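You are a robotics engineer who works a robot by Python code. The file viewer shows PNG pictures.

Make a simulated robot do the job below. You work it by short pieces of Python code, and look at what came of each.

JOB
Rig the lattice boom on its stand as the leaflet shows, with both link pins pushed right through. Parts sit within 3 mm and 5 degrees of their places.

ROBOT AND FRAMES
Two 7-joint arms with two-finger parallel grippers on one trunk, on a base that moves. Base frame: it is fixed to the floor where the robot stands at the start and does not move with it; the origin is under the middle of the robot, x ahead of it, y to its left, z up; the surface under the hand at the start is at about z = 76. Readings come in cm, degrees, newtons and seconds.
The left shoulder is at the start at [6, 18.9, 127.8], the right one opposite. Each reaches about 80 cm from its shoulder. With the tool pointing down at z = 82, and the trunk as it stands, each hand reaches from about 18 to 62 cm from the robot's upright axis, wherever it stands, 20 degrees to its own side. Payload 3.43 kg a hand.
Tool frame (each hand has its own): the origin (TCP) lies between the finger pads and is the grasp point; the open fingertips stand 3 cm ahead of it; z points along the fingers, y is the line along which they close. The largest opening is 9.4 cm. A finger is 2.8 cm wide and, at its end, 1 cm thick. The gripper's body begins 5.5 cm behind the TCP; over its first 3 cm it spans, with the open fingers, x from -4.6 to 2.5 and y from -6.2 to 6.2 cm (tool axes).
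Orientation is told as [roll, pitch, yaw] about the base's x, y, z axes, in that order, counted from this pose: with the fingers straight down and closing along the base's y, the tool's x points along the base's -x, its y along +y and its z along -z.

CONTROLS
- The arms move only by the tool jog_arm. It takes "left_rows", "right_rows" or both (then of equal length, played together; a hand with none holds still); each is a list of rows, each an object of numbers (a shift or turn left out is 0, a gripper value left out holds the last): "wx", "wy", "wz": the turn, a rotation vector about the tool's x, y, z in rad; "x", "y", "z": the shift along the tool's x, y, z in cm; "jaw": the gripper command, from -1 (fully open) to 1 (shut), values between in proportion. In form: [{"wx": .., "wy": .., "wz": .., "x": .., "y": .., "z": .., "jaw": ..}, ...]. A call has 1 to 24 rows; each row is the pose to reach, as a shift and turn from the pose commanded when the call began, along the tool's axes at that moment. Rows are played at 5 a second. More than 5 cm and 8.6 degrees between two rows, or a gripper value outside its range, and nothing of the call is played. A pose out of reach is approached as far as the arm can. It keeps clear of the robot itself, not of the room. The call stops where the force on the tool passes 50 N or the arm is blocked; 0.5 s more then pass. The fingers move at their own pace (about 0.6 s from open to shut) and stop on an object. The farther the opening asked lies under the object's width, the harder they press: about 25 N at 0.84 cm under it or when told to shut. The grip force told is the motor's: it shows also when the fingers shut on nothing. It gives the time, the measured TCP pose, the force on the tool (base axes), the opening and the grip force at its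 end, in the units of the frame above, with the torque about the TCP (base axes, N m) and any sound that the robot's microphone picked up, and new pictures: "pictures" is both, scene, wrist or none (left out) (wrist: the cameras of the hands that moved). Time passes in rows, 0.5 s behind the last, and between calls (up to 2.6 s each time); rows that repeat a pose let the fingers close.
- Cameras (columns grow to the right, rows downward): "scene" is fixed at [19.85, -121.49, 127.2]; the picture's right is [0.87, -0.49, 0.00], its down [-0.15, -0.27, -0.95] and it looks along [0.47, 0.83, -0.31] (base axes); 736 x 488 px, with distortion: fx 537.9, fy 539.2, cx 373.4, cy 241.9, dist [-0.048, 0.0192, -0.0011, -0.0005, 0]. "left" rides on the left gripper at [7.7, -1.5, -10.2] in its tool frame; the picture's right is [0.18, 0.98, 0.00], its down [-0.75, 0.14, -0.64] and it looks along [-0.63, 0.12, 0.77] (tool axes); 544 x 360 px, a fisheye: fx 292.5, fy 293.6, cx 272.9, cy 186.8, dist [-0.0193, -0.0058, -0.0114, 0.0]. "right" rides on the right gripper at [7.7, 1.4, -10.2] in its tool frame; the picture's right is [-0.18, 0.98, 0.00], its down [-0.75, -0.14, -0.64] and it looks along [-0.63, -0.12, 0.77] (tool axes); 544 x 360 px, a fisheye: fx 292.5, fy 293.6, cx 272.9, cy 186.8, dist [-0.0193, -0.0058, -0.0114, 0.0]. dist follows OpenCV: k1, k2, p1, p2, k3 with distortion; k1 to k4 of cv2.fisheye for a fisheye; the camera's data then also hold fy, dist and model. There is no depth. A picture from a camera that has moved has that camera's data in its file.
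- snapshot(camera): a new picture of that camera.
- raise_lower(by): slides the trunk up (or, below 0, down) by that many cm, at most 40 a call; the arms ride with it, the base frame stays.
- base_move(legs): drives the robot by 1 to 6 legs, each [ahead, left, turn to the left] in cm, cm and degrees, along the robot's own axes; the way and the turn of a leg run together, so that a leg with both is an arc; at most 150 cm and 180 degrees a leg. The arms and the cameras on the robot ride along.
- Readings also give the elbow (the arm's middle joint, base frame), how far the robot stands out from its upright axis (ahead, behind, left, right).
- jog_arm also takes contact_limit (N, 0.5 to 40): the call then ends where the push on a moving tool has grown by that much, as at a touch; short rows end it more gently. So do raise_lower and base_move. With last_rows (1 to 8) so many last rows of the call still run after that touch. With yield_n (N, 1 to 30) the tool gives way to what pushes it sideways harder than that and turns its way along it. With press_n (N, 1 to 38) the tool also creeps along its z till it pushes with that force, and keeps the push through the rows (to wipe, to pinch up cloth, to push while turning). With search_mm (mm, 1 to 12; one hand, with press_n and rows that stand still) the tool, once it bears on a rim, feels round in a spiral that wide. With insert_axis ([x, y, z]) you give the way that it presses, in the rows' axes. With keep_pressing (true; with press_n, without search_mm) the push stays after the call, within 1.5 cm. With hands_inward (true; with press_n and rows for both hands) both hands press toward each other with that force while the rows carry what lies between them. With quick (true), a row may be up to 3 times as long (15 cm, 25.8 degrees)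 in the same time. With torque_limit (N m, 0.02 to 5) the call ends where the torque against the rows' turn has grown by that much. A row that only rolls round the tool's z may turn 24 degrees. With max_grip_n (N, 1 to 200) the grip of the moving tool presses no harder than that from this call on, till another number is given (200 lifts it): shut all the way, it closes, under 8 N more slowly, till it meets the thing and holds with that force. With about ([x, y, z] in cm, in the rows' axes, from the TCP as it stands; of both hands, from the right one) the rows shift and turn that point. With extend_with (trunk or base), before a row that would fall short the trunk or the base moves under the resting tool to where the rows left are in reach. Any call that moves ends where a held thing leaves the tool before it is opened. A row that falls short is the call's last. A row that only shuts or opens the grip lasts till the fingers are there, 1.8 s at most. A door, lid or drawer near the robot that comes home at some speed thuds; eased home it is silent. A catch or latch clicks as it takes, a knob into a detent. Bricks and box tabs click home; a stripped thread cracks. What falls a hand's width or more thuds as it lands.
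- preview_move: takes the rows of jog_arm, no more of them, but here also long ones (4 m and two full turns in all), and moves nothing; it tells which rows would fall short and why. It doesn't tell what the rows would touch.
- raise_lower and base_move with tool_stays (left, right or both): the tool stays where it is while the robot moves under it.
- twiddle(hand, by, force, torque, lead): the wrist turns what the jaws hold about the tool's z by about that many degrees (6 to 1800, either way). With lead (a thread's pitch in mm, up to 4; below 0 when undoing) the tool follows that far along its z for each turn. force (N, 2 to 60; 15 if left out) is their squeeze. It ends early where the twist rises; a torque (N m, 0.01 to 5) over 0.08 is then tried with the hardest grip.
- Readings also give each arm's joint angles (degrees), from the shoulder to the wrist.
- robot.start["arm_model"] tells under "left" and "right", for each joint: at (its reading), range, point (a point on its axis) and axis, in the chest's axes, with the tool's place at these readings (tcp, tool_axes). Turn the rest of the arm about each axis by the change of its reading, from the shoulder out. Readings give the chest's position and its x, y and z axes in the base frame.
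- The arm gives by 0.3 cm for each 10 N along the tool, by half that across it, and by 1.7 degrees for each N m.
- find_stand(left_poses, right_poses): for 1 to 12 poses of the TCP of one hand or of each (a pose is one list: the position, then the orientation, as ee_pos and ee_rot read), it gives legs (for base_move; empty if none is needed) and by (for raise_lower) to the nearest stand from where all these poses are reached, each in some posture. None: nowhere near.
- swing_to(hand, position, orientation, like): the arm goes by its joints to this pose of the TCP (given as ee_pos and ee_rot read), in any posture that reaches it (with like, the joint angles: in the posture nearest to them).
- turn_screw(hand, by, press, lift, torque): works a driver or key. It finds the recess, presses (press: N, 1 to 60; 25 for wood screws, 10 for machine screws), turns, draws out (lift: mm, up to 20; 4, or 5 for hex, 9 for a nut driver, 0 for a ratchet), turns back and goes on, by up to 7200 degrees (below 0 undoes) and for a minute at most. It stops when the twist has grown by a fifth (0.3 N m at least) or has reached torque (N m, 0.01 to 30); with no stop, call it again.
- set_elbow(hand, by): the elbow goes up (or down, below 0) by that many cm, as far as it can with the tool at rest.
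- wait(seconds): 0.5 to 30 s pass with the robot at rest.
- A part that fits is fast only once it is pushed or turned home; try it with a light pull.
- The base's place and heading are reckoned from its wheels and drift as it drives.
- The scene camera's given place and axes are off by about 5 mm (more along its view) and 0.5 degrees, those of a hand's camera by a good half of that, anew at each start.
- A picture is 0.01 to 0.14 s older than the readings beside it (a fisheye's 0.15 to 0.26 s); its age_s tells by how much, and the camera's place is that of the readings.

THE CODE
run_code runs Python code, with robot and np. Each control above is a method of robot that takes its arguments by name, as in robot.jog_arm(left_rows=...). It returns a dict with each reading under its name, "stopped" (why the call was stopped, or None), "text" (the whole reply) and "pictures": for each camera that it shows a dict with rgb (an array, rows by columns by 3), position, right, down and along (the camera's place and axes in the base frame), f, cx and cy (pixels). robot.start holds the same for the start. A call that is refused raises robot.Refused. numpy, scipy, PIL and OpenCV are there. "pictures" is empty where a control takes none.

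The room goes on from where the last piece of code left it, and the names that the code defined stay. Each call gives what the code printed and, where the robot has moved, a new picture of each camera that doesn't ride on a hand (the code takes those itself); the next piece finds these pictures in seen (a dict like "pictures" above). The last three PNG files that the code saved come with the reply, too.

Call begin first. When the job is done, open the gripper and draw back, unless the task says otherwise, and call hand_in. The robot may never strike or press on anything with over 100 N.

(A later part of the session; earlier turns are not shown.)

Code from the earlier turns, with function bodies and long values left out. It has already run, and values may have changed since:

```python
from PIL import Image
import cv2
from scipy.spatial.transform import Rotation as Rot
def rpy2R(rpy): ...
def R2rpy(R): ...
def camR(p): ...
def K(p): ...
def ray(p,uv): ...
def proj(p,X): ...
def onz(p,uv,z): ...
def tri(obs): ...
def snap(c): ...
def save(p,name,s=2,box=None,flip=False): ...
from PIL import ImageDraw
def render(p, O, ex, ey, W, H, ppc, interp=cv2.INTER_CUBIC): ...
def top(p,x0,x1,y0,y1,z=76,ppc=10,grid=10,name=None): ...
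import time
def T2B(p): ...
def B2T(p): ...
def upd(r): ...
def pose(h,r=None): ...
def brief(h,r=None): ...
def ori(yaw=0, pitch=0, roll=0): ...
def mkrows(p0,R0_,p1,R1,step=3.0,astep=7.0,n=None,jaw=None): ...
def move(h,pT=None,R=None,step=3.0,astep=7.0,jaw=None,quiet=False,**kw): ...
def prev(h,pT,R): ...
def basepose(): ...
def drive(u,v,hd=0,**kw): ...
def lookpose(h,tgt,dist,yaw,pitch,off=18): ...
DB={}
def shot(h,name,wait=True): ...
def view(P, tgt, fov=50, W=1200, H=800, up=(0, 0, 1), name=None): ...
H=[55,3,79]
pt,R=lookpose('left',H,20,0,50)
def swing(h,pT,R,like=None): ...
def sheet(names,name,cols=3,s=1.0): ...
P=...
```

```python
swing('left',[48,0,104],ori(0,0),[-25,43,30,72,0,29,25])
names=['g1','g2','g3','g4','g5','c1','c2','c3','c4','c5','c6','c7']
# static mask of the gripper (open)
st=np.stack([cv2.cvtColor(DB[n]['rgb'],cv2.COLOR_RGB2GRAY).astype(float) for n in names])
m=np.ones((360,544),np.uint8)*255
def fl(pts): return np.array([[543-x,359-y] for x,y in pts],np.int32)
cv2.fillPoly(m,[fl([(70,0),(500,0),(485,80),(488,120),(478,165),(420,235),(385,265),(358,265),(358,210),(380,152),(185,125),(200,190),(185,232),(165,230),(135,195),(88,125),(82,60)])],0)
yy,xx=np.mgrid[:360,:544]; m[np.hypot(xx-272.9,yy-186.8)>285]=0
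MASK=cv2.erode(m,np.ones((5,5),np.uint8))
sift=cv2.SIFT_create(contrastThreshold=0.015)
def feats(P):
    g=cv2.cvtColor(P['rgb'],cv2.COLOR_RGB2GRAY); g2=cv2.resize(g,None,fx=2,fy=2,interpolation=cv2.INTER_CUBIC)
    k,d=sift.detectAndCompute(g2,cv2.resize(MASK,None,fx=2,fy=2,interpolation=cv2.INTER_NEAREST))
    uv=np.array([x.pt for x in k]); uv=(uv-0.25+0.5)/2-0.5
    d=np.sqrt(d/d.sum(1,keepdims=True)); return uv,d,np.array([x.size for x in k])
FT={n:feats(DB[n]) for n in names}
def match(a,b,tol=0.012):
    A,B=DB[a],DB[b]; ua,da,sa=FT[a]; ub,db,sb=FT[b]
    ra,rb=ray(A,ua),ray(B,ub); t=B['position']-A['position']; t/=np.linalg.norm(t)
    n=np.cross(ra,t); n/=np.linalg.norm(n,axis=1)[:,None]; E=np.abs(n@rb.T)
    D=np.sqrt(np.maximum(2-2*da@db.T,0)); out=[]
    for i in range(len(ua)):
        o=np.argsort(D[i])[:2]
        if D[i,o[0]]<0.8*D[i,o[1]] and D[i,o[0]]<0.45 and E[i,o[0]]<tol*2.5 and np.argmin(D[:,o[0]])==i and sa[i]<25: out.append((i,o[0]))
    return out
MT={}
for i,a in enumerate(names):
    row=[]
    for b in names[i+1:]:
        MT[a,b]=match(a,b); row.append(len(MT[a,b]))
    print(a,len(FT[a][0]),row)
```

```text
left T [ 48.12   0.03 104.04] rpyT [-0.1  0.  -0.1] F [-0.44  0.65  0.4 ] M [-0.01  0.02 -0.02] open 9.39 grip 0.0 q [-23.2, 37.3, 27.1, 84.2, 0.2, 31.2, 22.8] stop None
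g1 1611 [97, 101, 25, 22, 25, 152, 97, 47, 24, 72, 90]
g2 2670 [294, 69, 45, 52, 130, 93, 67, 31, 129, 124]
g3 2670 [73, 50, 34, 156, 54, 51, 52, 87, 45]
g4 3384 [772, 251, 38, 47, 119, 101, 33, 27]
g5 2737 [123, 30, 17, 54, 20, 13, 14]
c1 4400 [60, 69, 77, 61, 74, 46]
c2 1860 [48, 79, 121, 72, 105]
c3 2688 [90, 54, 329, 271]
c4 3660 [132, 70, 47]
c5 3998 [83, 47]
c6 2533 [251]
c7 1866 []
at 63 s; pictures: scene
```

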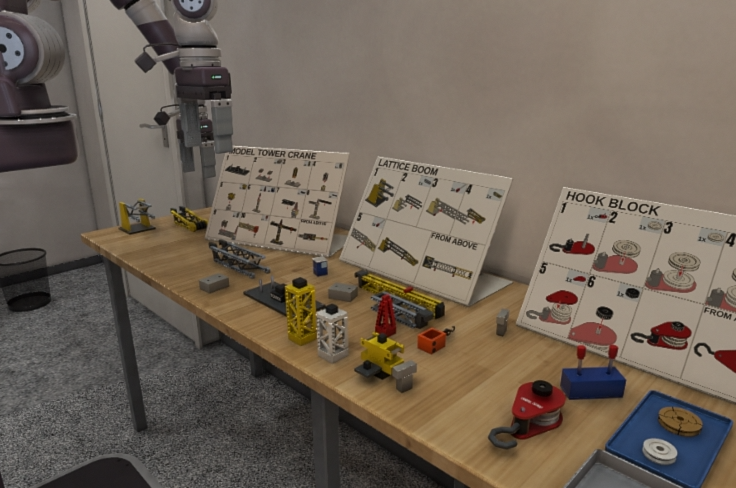

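```python
from scipy.optimize import least_squares
from scipy.sparse import lil_matrix
def tracks(names,MT,FT,DBx=None,minlen=3,tol=0.02):
    DBx=DBx or DB
    par={}
    def f(x):
        while par.setdefault(x,x)!=x: x=par[x]
        return x
    for (a,b),ms in MT.items():
        if a in names and b in names:
            for i,j in ms: par[f((a,i))]=f((b,j))
    T={}
    for k in list(par): T.setdefault(f(k),[]).append(k)
    out=[]
    for t in T.values():
        if len(t)<minlen or len({n for n,_ in t})<len(t): continue
        obs=[(DBx[n],FT[n][0][i]) for n,i in t]
        try: X,e=tri(obs)
        except: continue
        d=np.array([np.dot(X-p['position'],ray(p,uv)[0]) for p,uv in obs])
        if d.min()<8 or d.max()>250 or (e/d).max()>tol: continue
        out.append((X,[(n,FT[n][0][i]) for n,i in t]))
    return out
TR=tracks(names,MT,FT); print(len(TR),sum(len(t[1]) for t in TR))
def adj(P,x):
    Q=dict(P); C=camR(P); Q['position']=P['position']+C@x[:3]; C2=C@Rot.from_rotvec(np.radians(x[3:6])).as_matrix()
    Q['right'],Q['down'],Q['along']=C2.T; return Q
def BA(names,TR,DBx,sp=0.08,sr=0.12,mp=0.3,mr=0.3,pix=0.4,verbose=True):
    nv=len(names); ix={n:i for i,n in enumerate(names)}
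    ov=np.array([ix[n] for X,o in TR for n,_ in o]); op=np.array([k for k,(X,o) in enumerate(TR) for _ in o]); ouv=np.array([uv for X,o in TR for _,uv in o])
    x0=np.r_[np.zeros(6+6*nv),np.array([X for X,_ in TR]).ravel()]
    def res(x):
        X=x[6+6*nv:].reshape(-1,3); r=np.zeros((len(ov),2))
        for i,n in enumerate(names):
            s=ov==i
            if s.any(): r[s]=proj(adj(DBx[n],x[:6]+x[6+6*i:12+6*i]),X[op[s]])-ouv[s]
        r=np.clip(r,-50,50)/pix; nr=np.linalg.norm(r,axis=1,keepdims=True); r=r*np.sqrt(np.log1p(nr**2/2)*2/np.maximum(nr**2,1e-12))
        return np.r_[r.ravel(),x[:3]/mp,x[3:6]/mr,(x[6:6+6*nv].reshape(-1,6)/np.array([sp]*3+[sr]*3)).ravel()]
    N=2*len(ov); J=lil_matrix((N+6+6*nv,len(x0)),dtype=int)
    for k in range(len(ov)):
        J[2*k:2*k+2,:6]=1; J[2*k:2*k+2,6+6*ov[k]:12+6*ov[k]]=1; J[2*k:2*k+2,6+6*nv+3*op[k]:9+6*nv+3*op[k]]=1
    for k in range(6+6*nv): J[N+k,k]=1
    from scipy.optimize._numdiff import approx_derivative, group_columns
    import scipy.sparse as sps, scipy.sparse.linalg as spl
    J=J.tocsr(); grp=group_columns(J); x=x0.copy(); lam=1e-3; r=res(x); c=r@r
    for it in range(40):
        A=approx_derivative(res,x,method='2-point',abs_step=1e-5,sparsity=(J,grp)); Hh=(A.T@A).tocsc(); g=A.T@r
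        while True:
            dx=spl.spsolve(Hh+lam*sps.diags(Hh.diagonal()+1e-6),-g); r2=res(x+dx)
            if r2@r2<c or lam>1e5: break
            lam*=5
        x=x+dx; r=r2; dc=c-r@r; c=r@r; lam=max(lam/10,1e-9)
        if dc<1e-3: break
    if verbose:
        print('it',it,'cost',c,'N',N,'median px',np.median(np.linalg.norm(r[:N].reshape(-1,2),axis=1))*pix); print('mount',x[:6].round(3))
        for i,n in enumerate(names): print(n,x[6+6*i:12+6*i],(ov==i).sum())
    return x[:6],{n:adj(DBx[n],x[:6]+x[6+6*i:12+6*i]) for i,n in enumerate(names)},x[6+6*nv:].reshape(-1,3)
t=time.time()
mount,ADJ,XS=BA(names,TR,DB)
# same, with the camera placed from the TCP readings
Mrel=Rot.from_matrix([DB[n]['R'].T@camR(DB[n]) for n in names]).mean().as_matrix(); prel=np.mean([DB[n]['R'].T@(DB[n]['position']-DB[n]['tcp']) for n in names],0); print(prel,Mrel.round(4))
DB2={}
for n in names:
    Q=dict(DB[n]); Q['position']=Q['tcp']+Q['R']@prel; Q['right'],Q['down'],Q['along']=(Q['R']@Mrel).T; DB2[n]=Q
m2,ADJ2,XS2=BA(names,TR,DB2); print(time.time()-t)
```

```text
740 2754
it 39 cost 1500.7563170374463 N 5508 median px 0.15496207647824953
mount [ 0.12  0.07 -0.06 -0.29  0.15  0.06]
g1 [-0.01  0.06 -0.07 -0.03  0.05  0.02] 212
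g2 [-0.07 -0.07  0.14  0.1  -0.02 -0.09] 259
g3 [ 0.05 -0.01 -0.09  0.06  0.    0.02] 241
g4 [-0.01  0.08  0.05  0.    0.04 -0.08] 238
g5 [-0.03 -0.04 -0.06 -0.   -0.01 -0.07] 172
c1 [ 0.01  0.04 -0.01 -0.09  0.03  0.07] 207
c2 [ 0.06  0.03 -0.11  0.01 -0.07  0.12] 224
c3 [-0.02 -0.04  0.04  0.03 -0.06 -0.03] 274
c4 [ 0.03 -0.01  0.1   0.02  0.06  0.11] 189
c5 [-0.02 -0.01  0.02 -0.07 -0.09 -0.06] 169
c6 [-0.05 -0.04 -0.01 -0.02  0.07  0.01] 309
c7 [ 0.08  0.01 -0.01 -0.06  0.03 -0.02] 260
[  7.7   -1.44 -10.18] [[ 0.18 -0.75 -0.63]
 [ 0.98  0.14  0.12]
 [-0.   -0.64  0.77]]
it 32 cost 1487.6796629092169 N 5508 median px 0.15302033599602757
mount [ 0.12  0.14 -0.14 -0.31  0.14  0.  ]
g1 [ 0.03  0.09 -0.02 -0.01  0.04  0.05] 212
g2 [ 0.04 -0.03  0.01 -0.    0.06  0.04] 259
g3 [ 0.01  0.06 -0.04 -0.02 -0.08 -0.08] 241
g4 [ 0.02 -0.05 -0.01  0.01 -0.01  0.02] 238
g5 [ 0.01 -0.06  0.06 -0.04  0.02  0.02] 172
c1 [-0.05  0.03 -0.07  0.09  0.02 -0.04] 207
c2 [-0.01  0.08 -0.04 -0.02 -0.09 -0.03] 224
c3 [ 0.01 -0.04 -0.04  0.08 -0.04  0.14] 274
c4 [-0.02 -0.04  0.04 -0.    0.03 -0.01] 189
c5 [-0.03  0.02 -0.03 -0.03 -0.04 -0.04] 169
c6 [-0.04 -0.03  0.02 -0.02  0.02 -0.02] 309
c7 [ 0.04 -0.02  0.11 -0.09  0.08 -0.06] 260
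6.6971330642700195
at 63 s; pictures: none, as the robot has not moved
```

```python
REL={'left':(prel,Mrel)}
def avgcam(P):
    pr,Mr=REL[P['hand']]; Q=dict(P)
    Q['position']=(P['position']+P['tcp']+P['R']@pr)/2
    C=Rot.from_matrix([camR(P),P['R']@Mr]).mean().as_matrix(); Q['right'],Q['down'],Q['along']=C.T
    Q['Ravg']=C@Mr.T; Q['tcpavg']=Q['position']-Q['Ravg']@pr
    return Q
DB3={n:avgcam(DB[n]) for n in names}
m3,ADJ,XS=BA(names,TR,DB3,sp=0.05,sr=0.07)
MOUNT={'left':m3}
def cal(P): return adj(avgcam(P),MOUNT[P['hand']])
XT=B2T(XS); s=(XT[:,0]>38)&(XT[:,0]<66)&(np.abs(XT[:,2]-76)<0.6); print(s.sum(),np.median(XT[s,2]),XT[s,2].std())
def plane(P,c,ex,ey,w,h,ppc=60,grid=1,name=None,gain=1.0,gamma=1.0,lab=None,alpha=60):
    # c: centre (table frame); ex: picture right; ey: picture up
    ex=np.array(ex,float);ey=np.array(ey,float);c=np.array(c,float)
    W,H=int(w*ppc),int(h*ppc); O=c-ex*w/2+ey*h/2
    a=render(P,T2B(O),T2B(ex),T2B(-ey),W,H,ppc).astype(float)/255
    im=Image.fromarray((np.clip(a*gain,0,1)**gamma*255).astype(np.uint8)); d=ImageDraw.Draw(im,'RGBA')
    if grid:
        cx,cy=(c@ex,c@ey) if lab is None else lab
        sx=-1 if (lab is None and ex.sum()<0) else 1; sy=-1 if (lab is None and ey.sum()<0) else 1
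        for x in np.arange(np.ceil((cx-w/2)/grid)*grid,cx+w/2,grid):
            u=(x-cx+w/2)*ppc; d.line([(u,0),(u,H)],fill=(0,255,255,alpha)); d.text((u+2,2),'%g'%round(sx*x,2),fill=(0,255,255))
        for y in np.arange(np.ceil((cy-h/2)/grid)*grid,cy+h/2,grid):
            v=(cy+h/2-y)*ppc; d.line([(0,v),(W,v)],fill=(0,255,255,alpha)); d.text((2,v),'%g'%round(sy*y,2),fill=(0,255,255))
    if name: im.save(name)
    return im
def stack(ims,name,horiz=False):
    if horiz:
        S=Image.new('RGB',(sum(i.width for i in ims),max(i.height for i in ims))); x=0
        for i in ims: S.paste(i,(x,0)); x+=i.width
    else:
        S=Image.new('RGB',(max(i.width for i in ims),sum(i.height for i in ims))); y=0
        for i in ims: S.paste(i,(0,y)); y+=i.height
    S.save(name); return S
stack([plane(ADJ[n],[55,-4.5,81.2],[0,-1,0],[1,0,0],24,7,gamma=0.7) for n in ['g1','g5','c1']],'a.png')
stack([plane(ADJ[n],[52.5,-4.5,79.5],[0,-1,0],[0,0,1],24,8,gamma=0.7) for n in ['g2','g3']],'b.png')
```

```text
it 22 cost 1505.9451986083332 N 5508 median px 0.15520129066204572
mount [ 0.12  0.12 -0.11 -0.3   0.15  0.02]
g1 [ 0.01  0.07 -0.04 -0.03  0.04  0.04] 212
g2 [-0.02 -0.05  0.08  0.05  0.02 -0.02] 259
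g3 [ 0.03  0.02 -0.06  0.01 -0.03 -0.03] 241
g4 [ 0.01  0.02  0.02  0.01 -0.   -0.03] 238
g5 [-0.01 -0.04  0.   -0.01 -0.01 -0.01] 172
c1 [-0.01  0.03 -0.03 -0.01  0.01  0.01] 207
c2 [ 0.01  0.04 -0.08 -0.02 -0.06  0.04] 224
c3 [-0.01 -0.04 -0.    0.06 -0.05  0.05] 274
c4 [ 0.01 -0.02  0.05  0.01  0.02  0.03] 189
c5 [-0.04  0.    0.   -0.04 -0.04 -0.04] 169
c6 [-0.04 -0.02  0.01 -0.01  0.04 -0.01] 309
c7 [ 0.06  0.01  0.04 -0.05  0.05 -0.04] 260
43 76.01924648086073 0.17227754964653902
at 63 s; pictures: a.png, b.png
```

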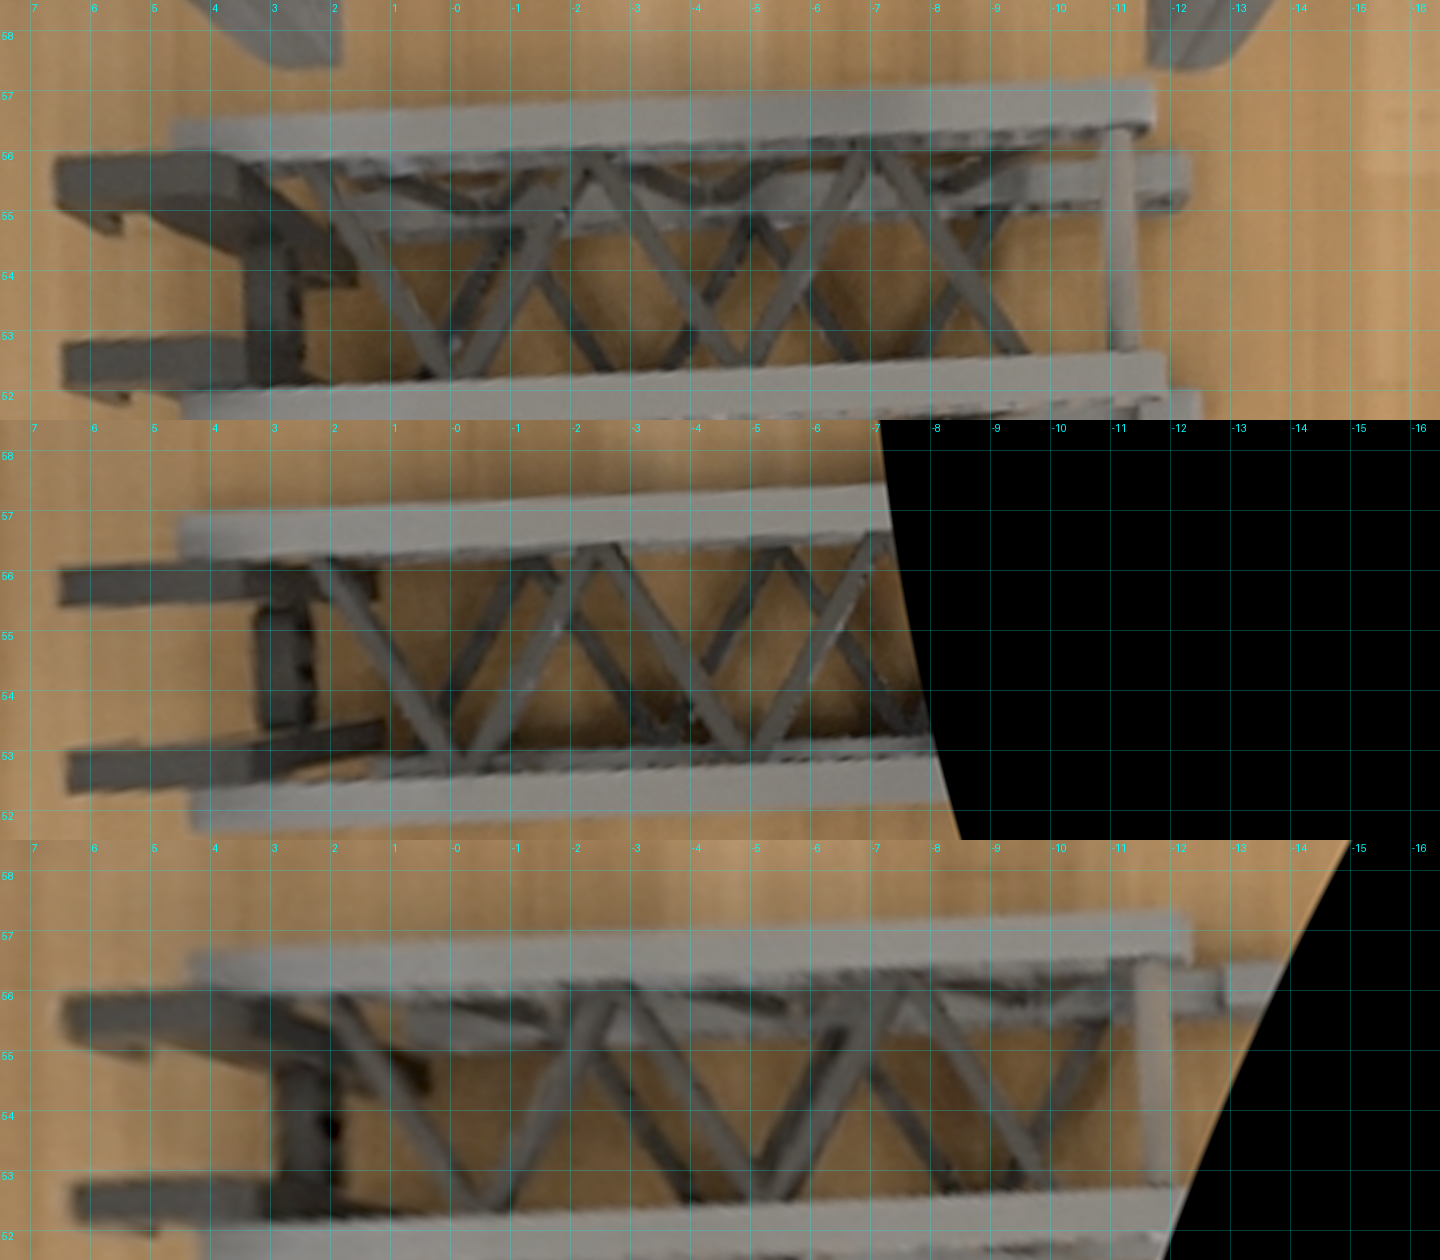

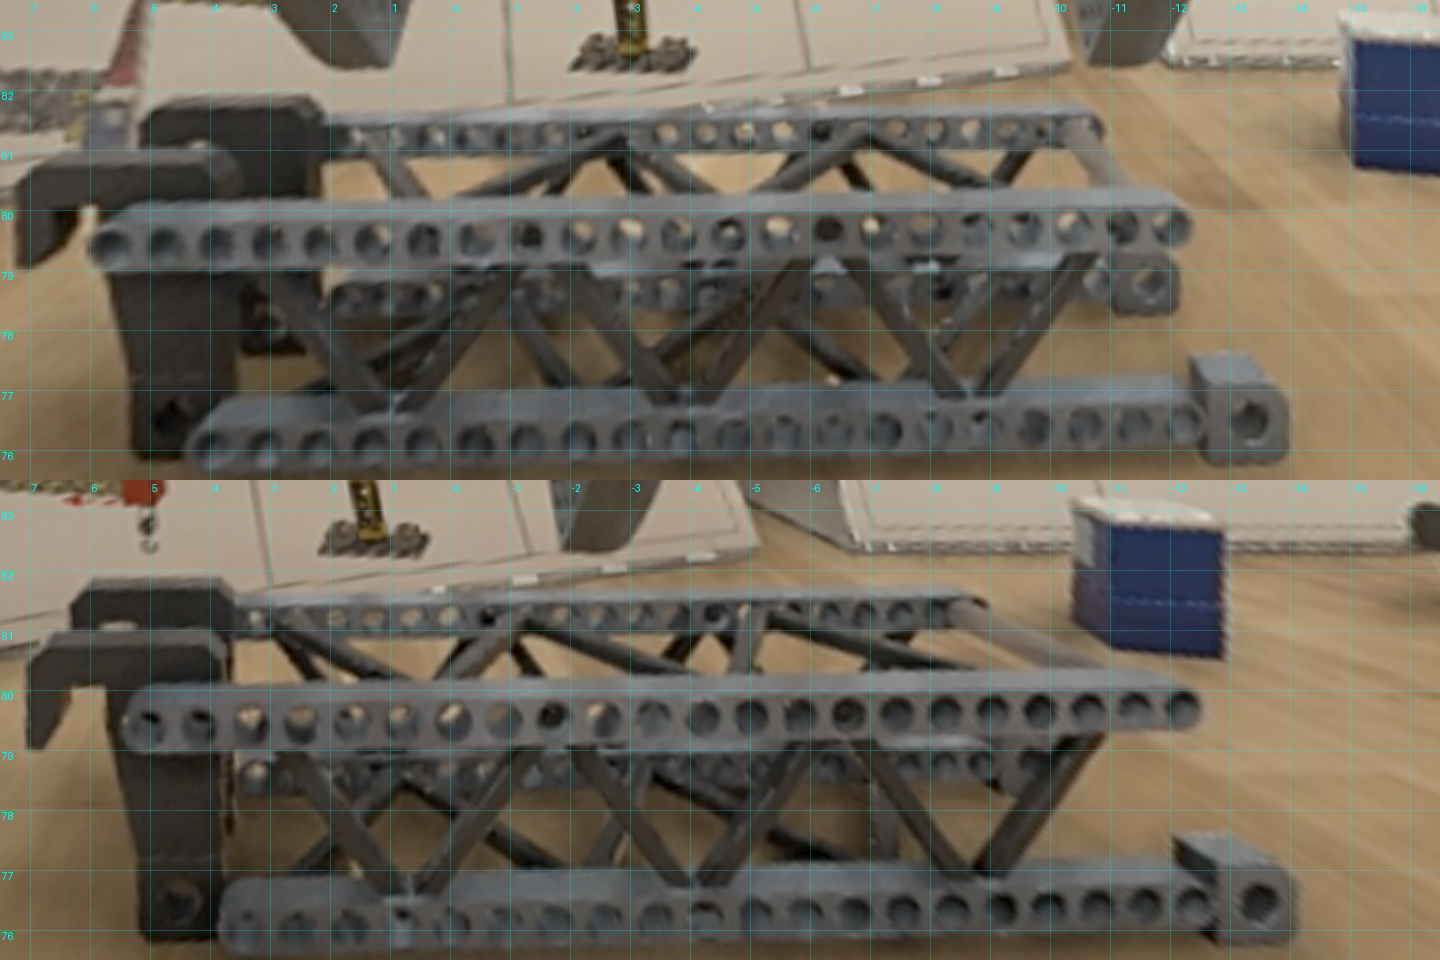

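```python
def frame(o,yaw=0,pitch=0,roll=0):
    # part frame in table frame: X along boom (-v), Y across (+u), Z up
    Rb=np.array([[0,1,0],[-1,0,0],[0,0,1.]])
    return np.array(o,float),Rb@Rot.from_euler('ZYX',[yaw,pitch,roll],degrees=True).as_matrix()
def ptop(P,F,z,x0,x1,y0,y1,ppc=60,**kw):
    o,R=F; c=np.array([(x0+x1)/2,(y0+y1)/2,z]); return plane(P,o+R@c,R[:,0],R[:,1],x1-x0,y1-y0,ppc,lab=(c[0],c[1]),**kw)
def pside(P,F,y,x0,x1,z0,z1,ppc=60,**kw):
    o,R=F; c=np.array([(x0+x1)/2,y,(z0+z1)/2]); return plane(P,o+R@c,R[:,0],R[:,2],x1-x0,z1-z0,ppc,lab=(c[0],c[2]),**kw)
def pend(P,F,x,y0,y1,z0,z1,ppc=60,**kw):
    o,R=F; c=np.array([x,(y0+y1)/2,(z0+z1)/2]); return plane(P,o+R@c,R[:,1],R[:,2],y1-y0,z1-z0,ppc,lab=(c[1],c[2]),**kw)
FG=frame([54.3,5.9,76],2.2)
stack([ptop(ADJ[n],FG,4.15,-2,22,-3.5,3.5,gamma=0.7) for n in ['g1','g5','c5']],'a.png')
stack([pside(ADJ[n],FG,-2.8,-2,22,-0.5,6,gamma=0.7) for n in ['g2','g3','c6']],'b.png')
```

```text
at 63 s; pictures: a.png, b.png
```

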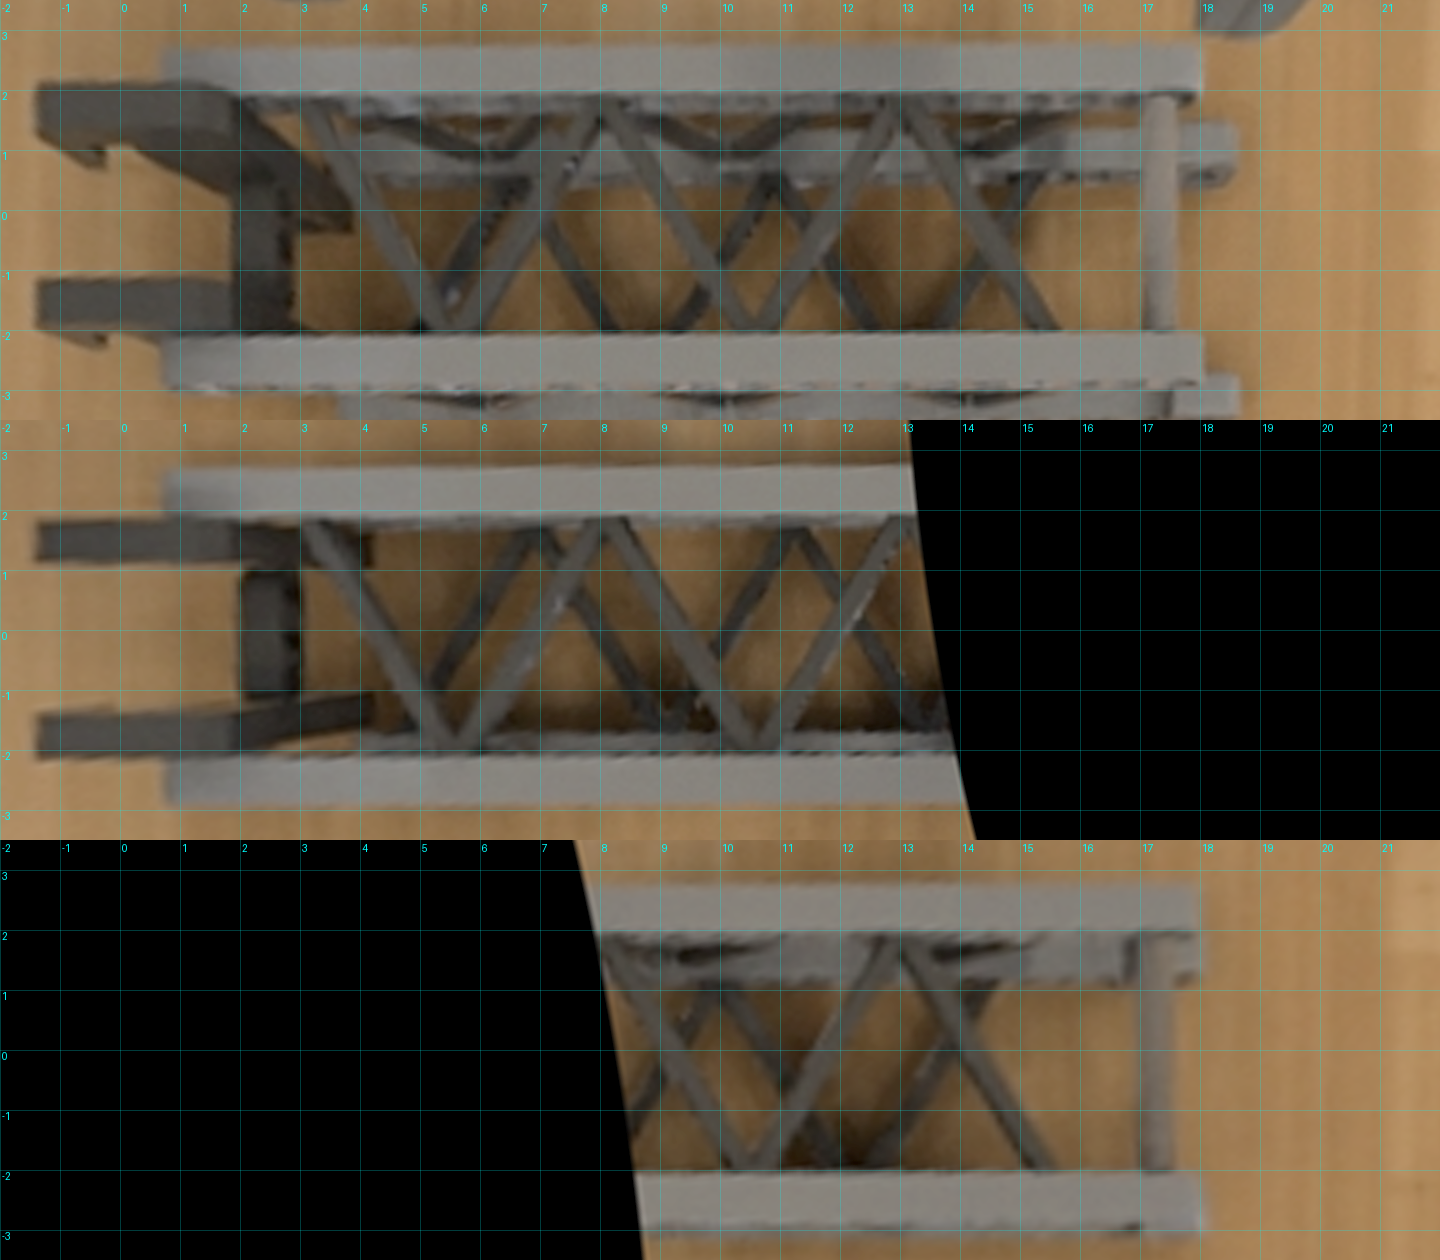

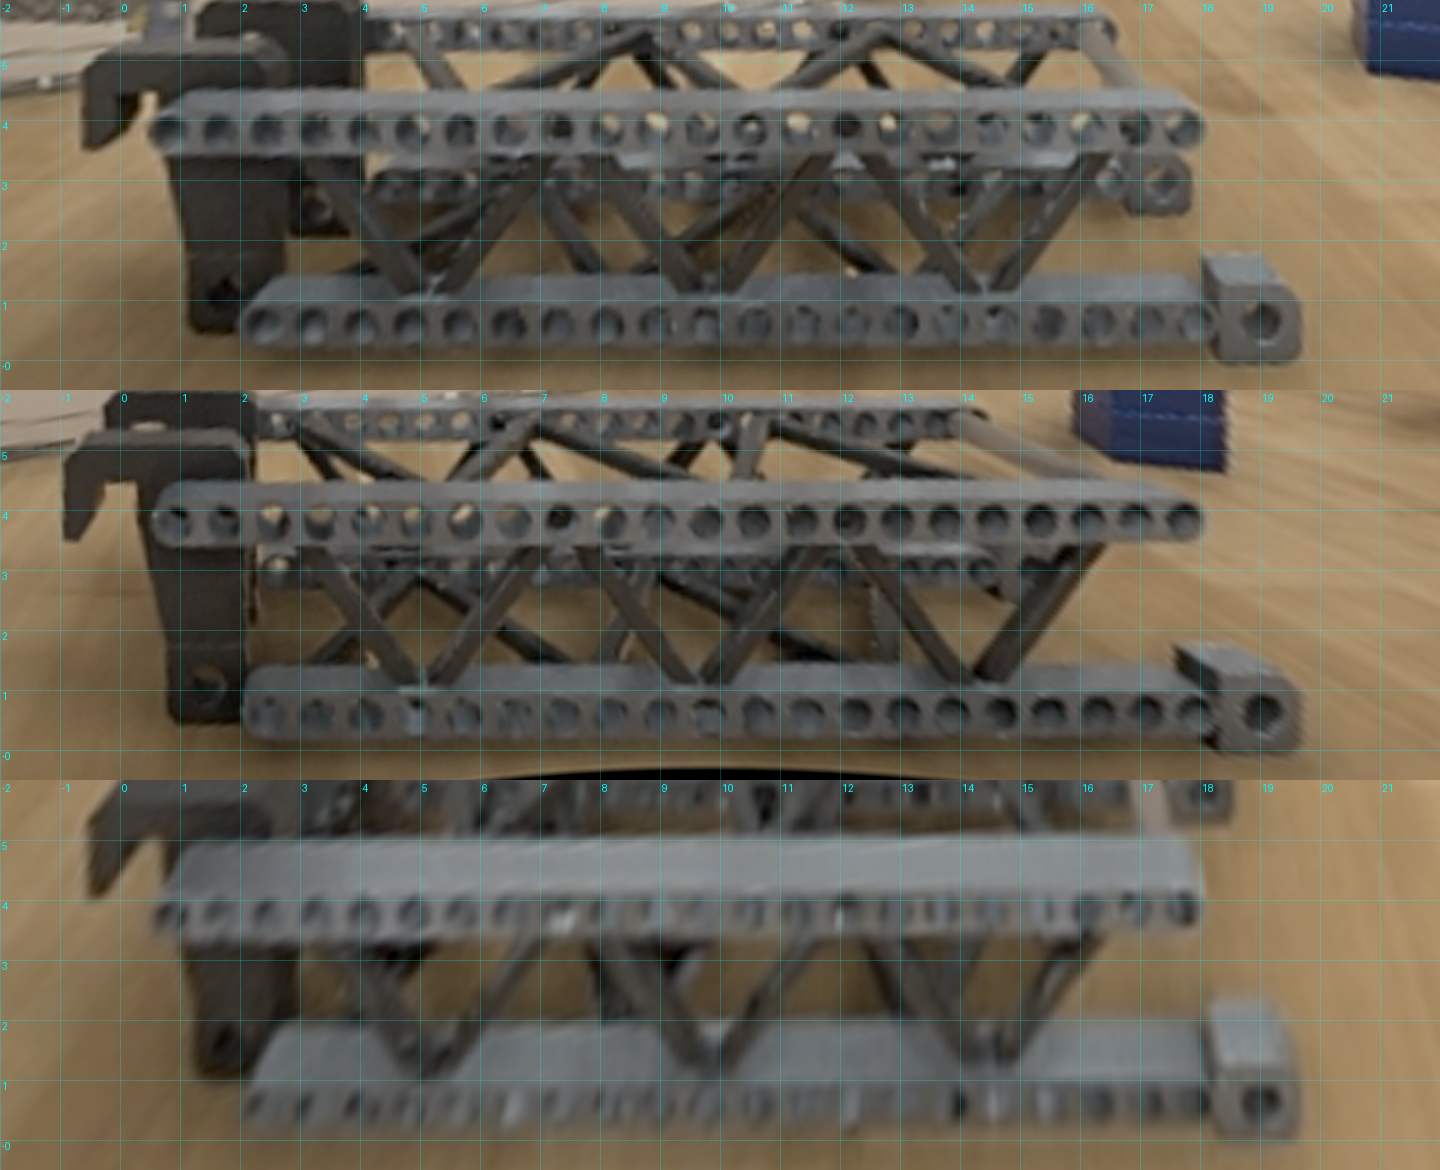

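```python
FG=frame([54.23,5.9,76],2.3)
stack([pside(ADJ[n],FG,-1.93,-2,4,-0.5,6,ppc=110,gamma=0.55,grid=0.5) for n in ['g2','g3']],'a.png',True)
stack([ptop(ADJ[n],FG,5.1,-2,4,-3.2,3.2,ppc=90,gamma=0.6,grid=0.5) for n in ['g1','g5','g4']],'b.png',True)
stack([ptop(ADJ[n],FG,3.85,15,20,-3.2,3.2,ppc=90,gamma=0.7,grid=0.5) for n in ['g1','c5','c4']],'c.png',True)
```

```text
at 63 s; pictures: a.png, b.png, c.png
```

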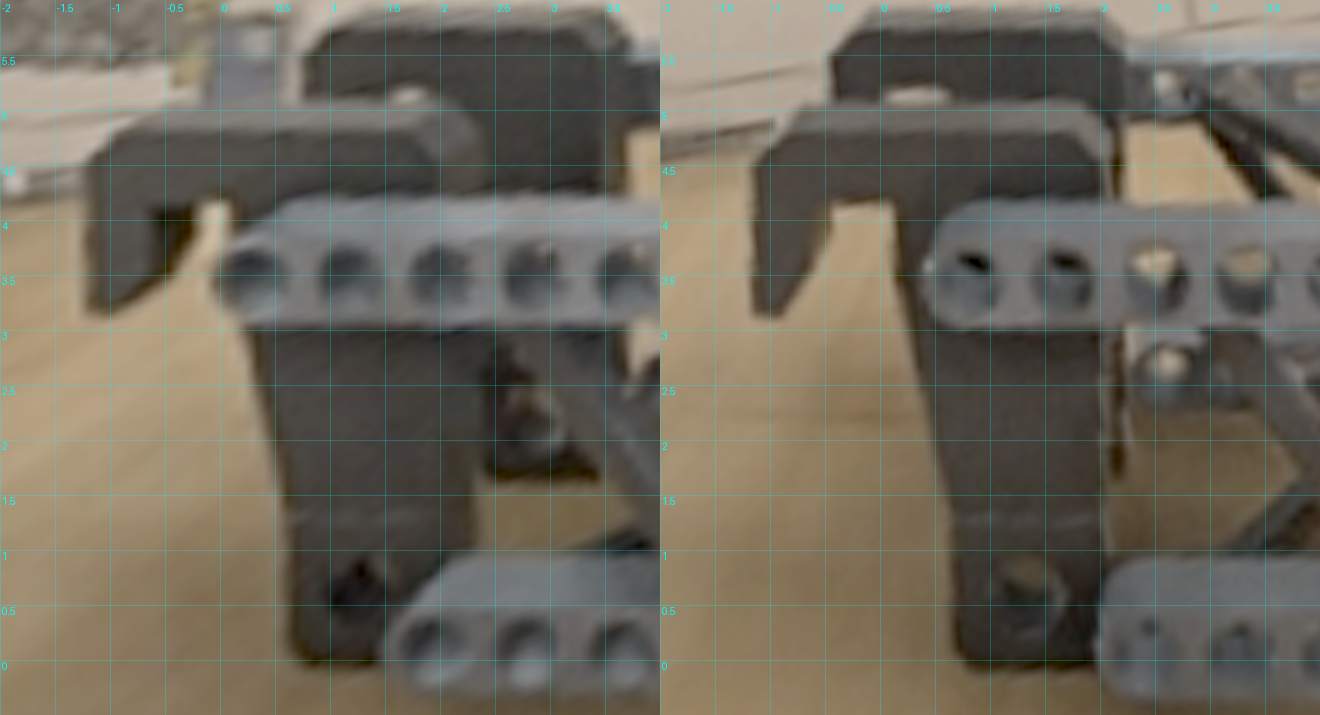

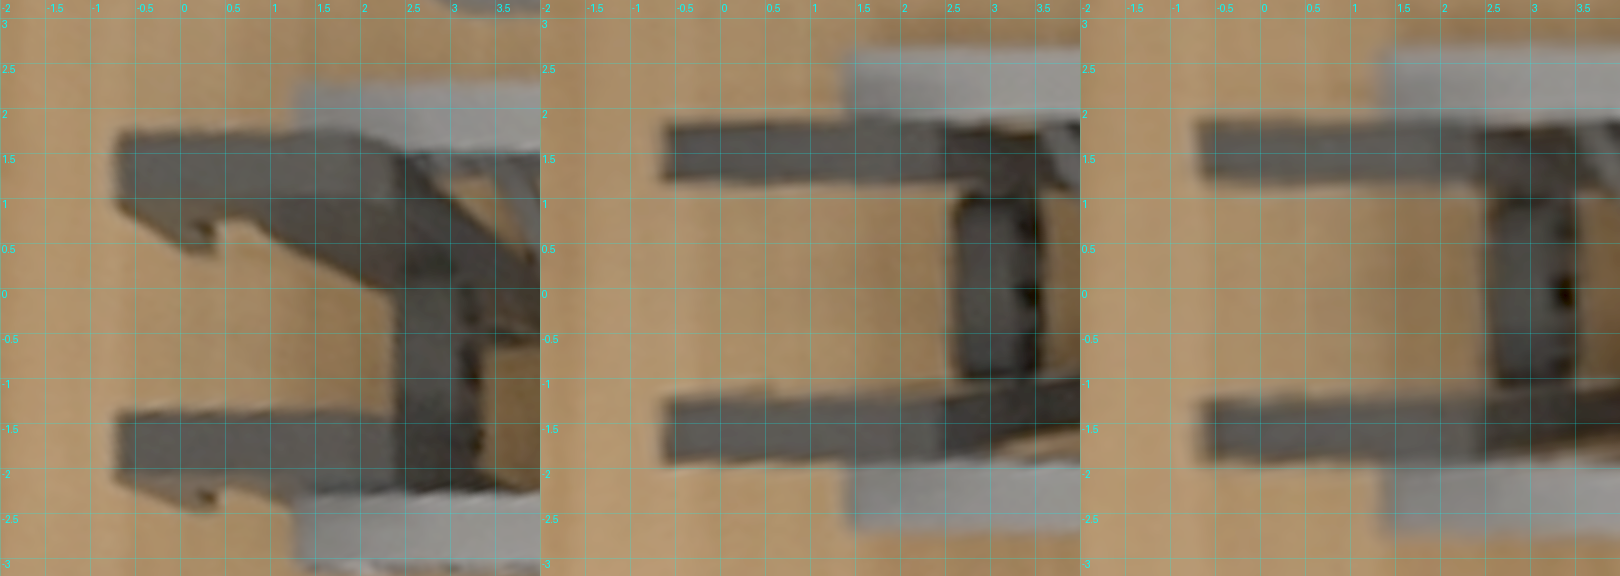

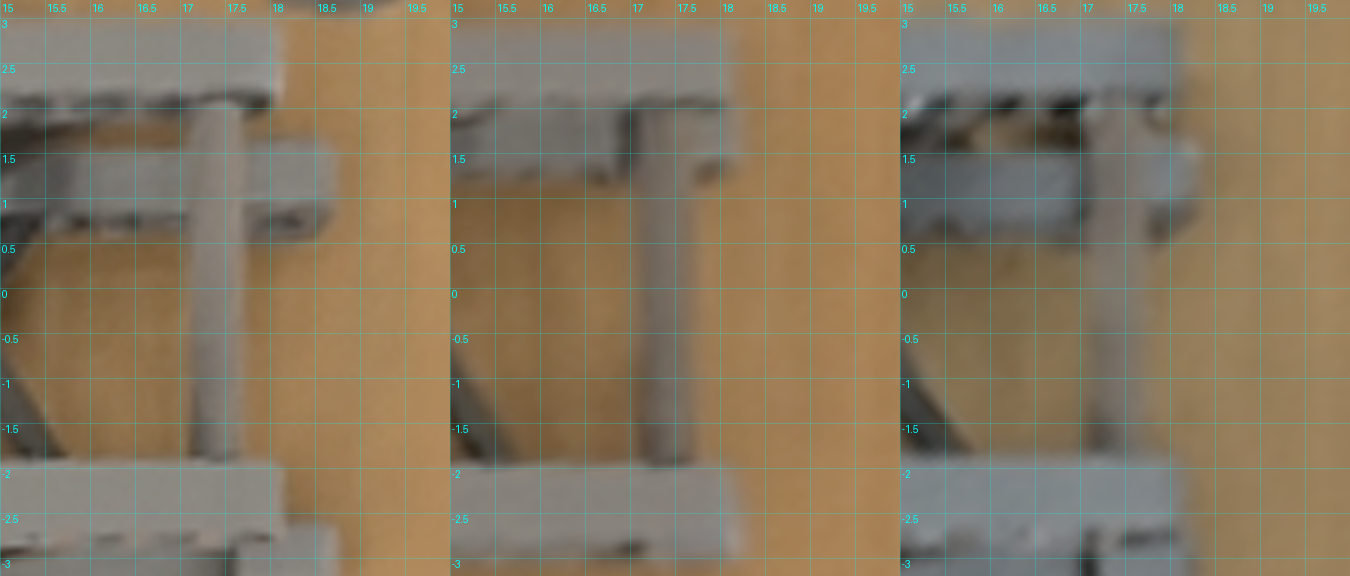

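```python
move('left',[46,36,104],ori(10,10))
S=[50.6,45,82]
pt,R=lookpose('left',S,24,0,8); print(pt); move('left',pt,R); P=shot('left','s1'); view(cal(P),S,55,1200,800,name='a.png')
move('left',[50.5,41,98],ori(90,0),astep=8); P=shot('left','s2'); view(cal(P),S,55,1200,800,up=(0,1,0),name='b.png')
```

```text
left T [ 45.87  35.85 103.96] rpyT [ 0.3 -9.9 10. ] F [ 0.34 -0.62  0.  ] M [0.   0.01 0.02] open 9.39 grip 0.0 q [28.6, 29.2, 34.7, 90.9, 10.4, 16.1, -28.4] stop None
[49.14 45.06 94.5 ]
left T [48.99 45.18 94.5 ] rpyT [-0.4 -8.1  0.3] F [-0.12  0.66  0.1 ] M [ 0.01 -0.   -0.01] open 9.39 grip 0.1 q [37.3, 57.3, 27.9, 62.8, 12.1, 26.0, -47.7] stop None
left T [50.72 40.96 98.01] rpyT [ 0.3 -0.1 90.1] F [ 0.48 -0.14 -0.5 ] M [ 0.03  0.03 -0.01] open 9.39 grip 0.0 q [29.8, 55.6, 22.9, 65.0, -0.5, 36.6, 60.7] stop None
at 73 s; pictures: scene, a.png, b.png
```

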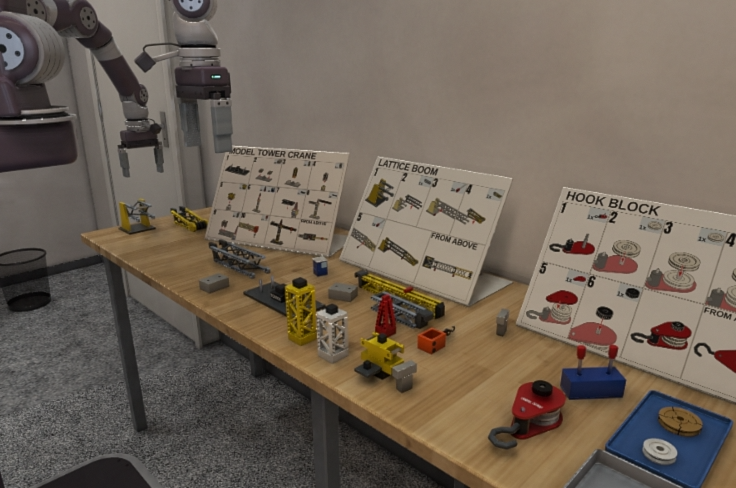

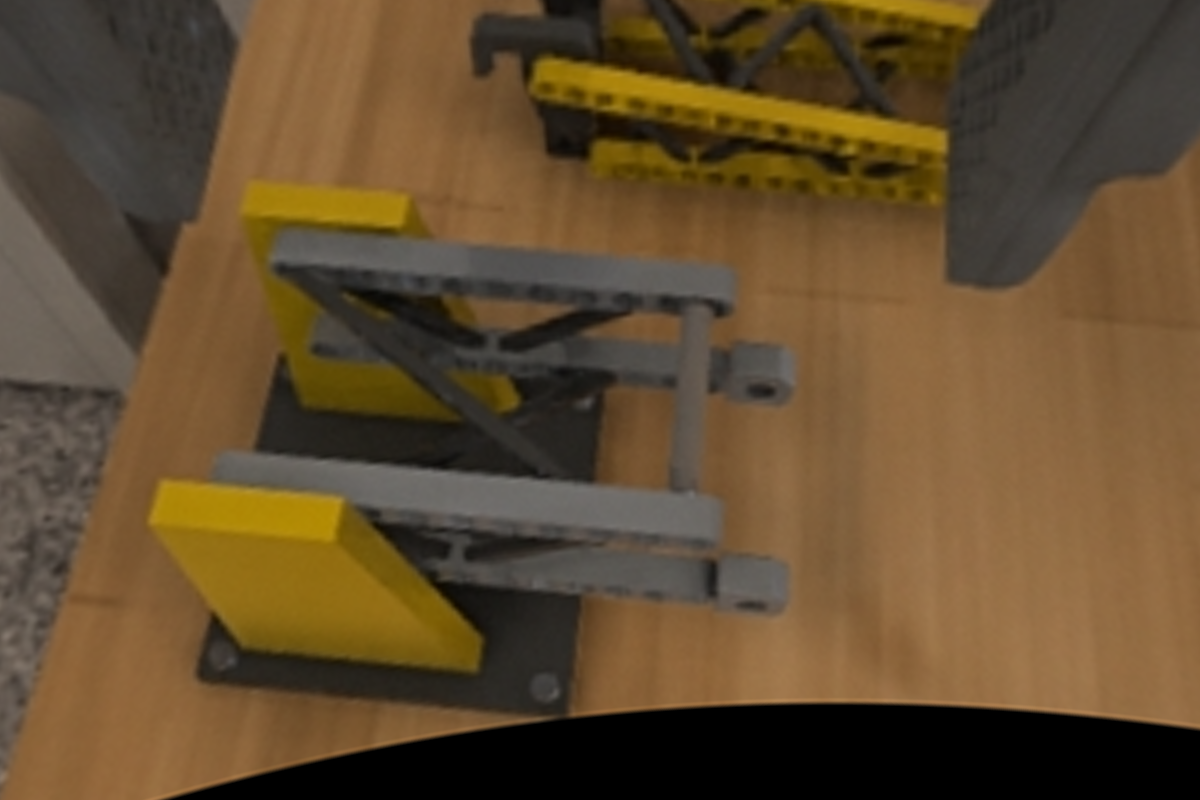

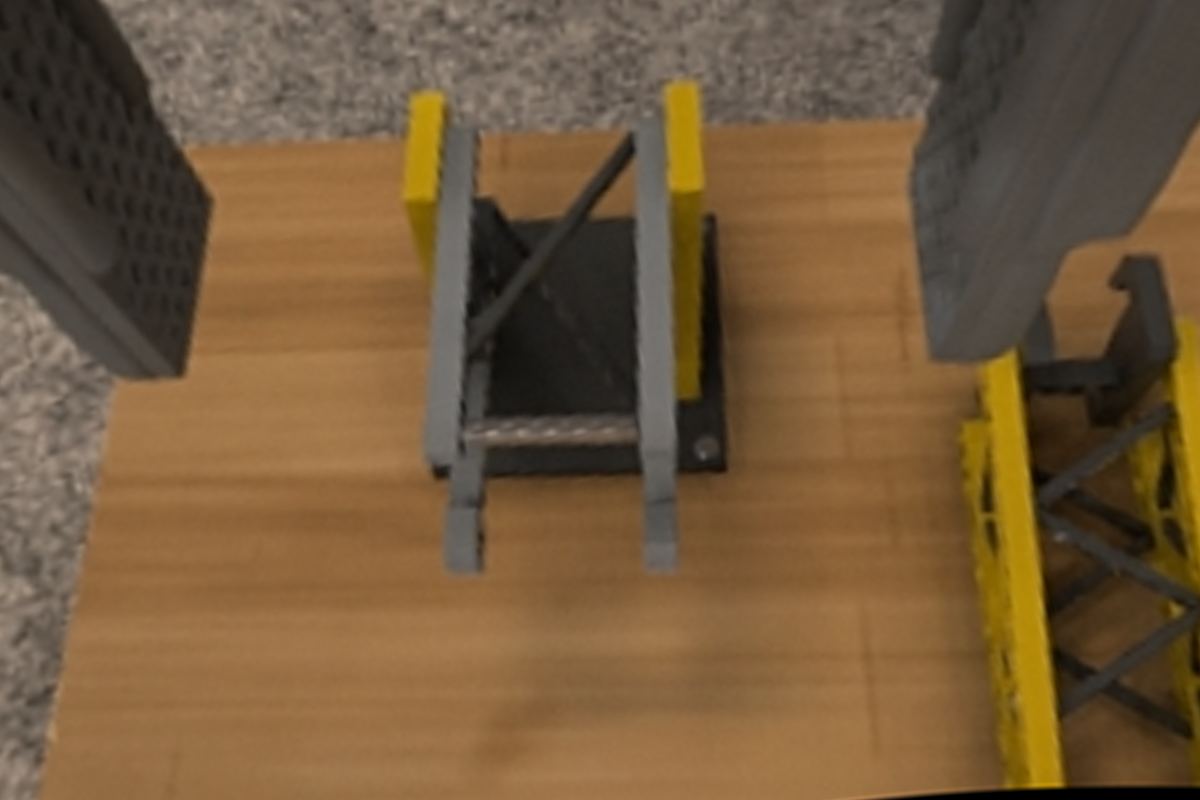

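```python
move('left',[50.5,38,91],ori(90,0),astep=8); P=shot('left','s3')
move('left',[50.5,44,94],ori(90,0),astep=8); P=shot('left','s4')
move('left',[46,40,98],ori(30,20),astep=8); P=shot('left','s5')
S=[50.6,44,82]
pt,R=lookpose('left',S,22,0,40); print(pt); prev('left',pt,R)
move('left',pt,R); P=shot('left','s6'); view(cal(P),S,55,1200,800,name='a.png')
```

```text
left T [50.58 38.02 90.93] rpyT [-0.2  0.  89.9] F [0.11 0.38 0.1 ] M [-0.01  0.    0.01] open 9.39 grip 0.0 q [26.8, 63.6, 25.4, 61.6, 0.0, 29.1, 63.2] stop None
left T [50.26 44.04 94.  ] rpyT [ 0.1 -0.2 89.8] F [-1.21  0.14  0.3 ] M [0.   0.01 0.  ] open 9.39 grip 0.0 q [33.1, 64.2, 21.1, 57.9, -0.4, 36.6, 57.2] stop None
left T [46.03 39.85 98.06] rpyT [  0.1 -20.   29.7] F [ 0.66 -0.61 -0.4 ] M [-0.01 -0.01 -0.01] open 9.39 grip 0.0 q [32.1, 33.7, 46.3, 81.9, -21.4, -2.0, 19.3] stop None
[44.43 44.18 90.77]
every row is in reach
left T [44.45 44.11 90.84] rpyT [ -0.1 -40.1  -0. ] F [ 0.45 -0.24  0.9 ] M [ 0.01  0.02 -0.01] open 9.39 grip 0.1 q [50.9, 52.9, 46.9, 71.3, -60.6, -35.2, 12.2] stop None
at 81 s; pictures: scene, a.png
```

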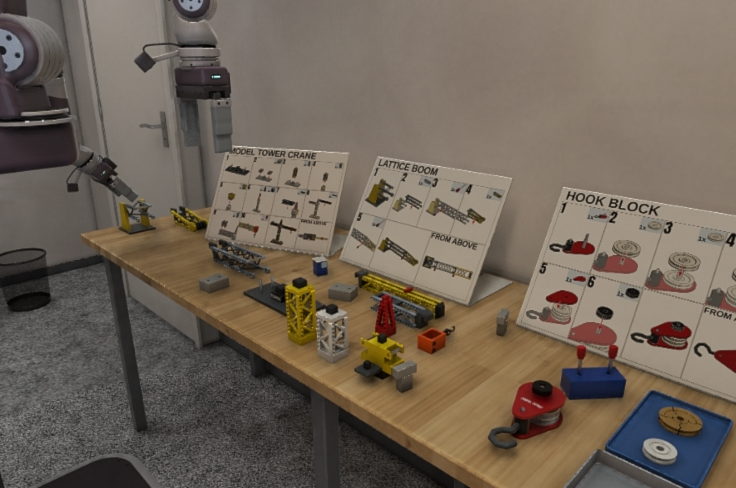

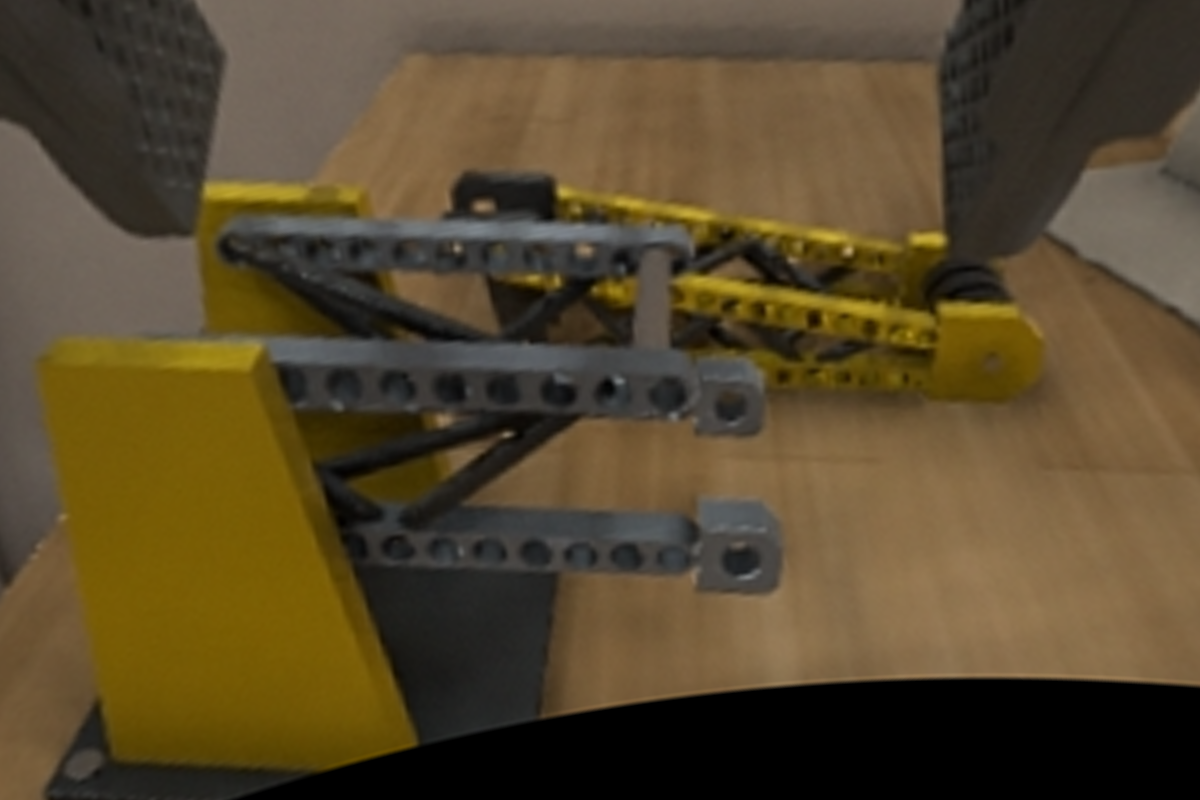

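```python
move('left',[43,41,97],ori(0,35))
C={n:cal(DB[n]) for n in ['s1','s2','s3','s4','s5','s6']}
V1=view(C['s1'],[50.6,45,82],55,1200,800); V6=view(C['s6'],[50.6,44,82],55,1200,800)
for a,b in [((752,604),(741,560)),((760,390),(731,404)),((700,541),(668,394))]:
    X,e=tri([(V1,a),(V6,b)]); print(B2T(X),e)
```

```text
left T [42.9  40.94 97.  ] rpyT [  0.2 -35.    0.1] F [ 0.36 -0.21  0.7 ] M [-0.04  0.03 -0.01] open 9.39 grip 0.1 q [47.1, 35.1, 50.0, 86.4, -57.3, -29.7, 12.2] stop None
[46.72 41.5  81.4 ] [0.07 0.07]
[51.47 41.53 81.45] [0.09 0.09]
[46.79 42.79 84.52] [0.06 0.06]
at 82 s; pictures: scene
```

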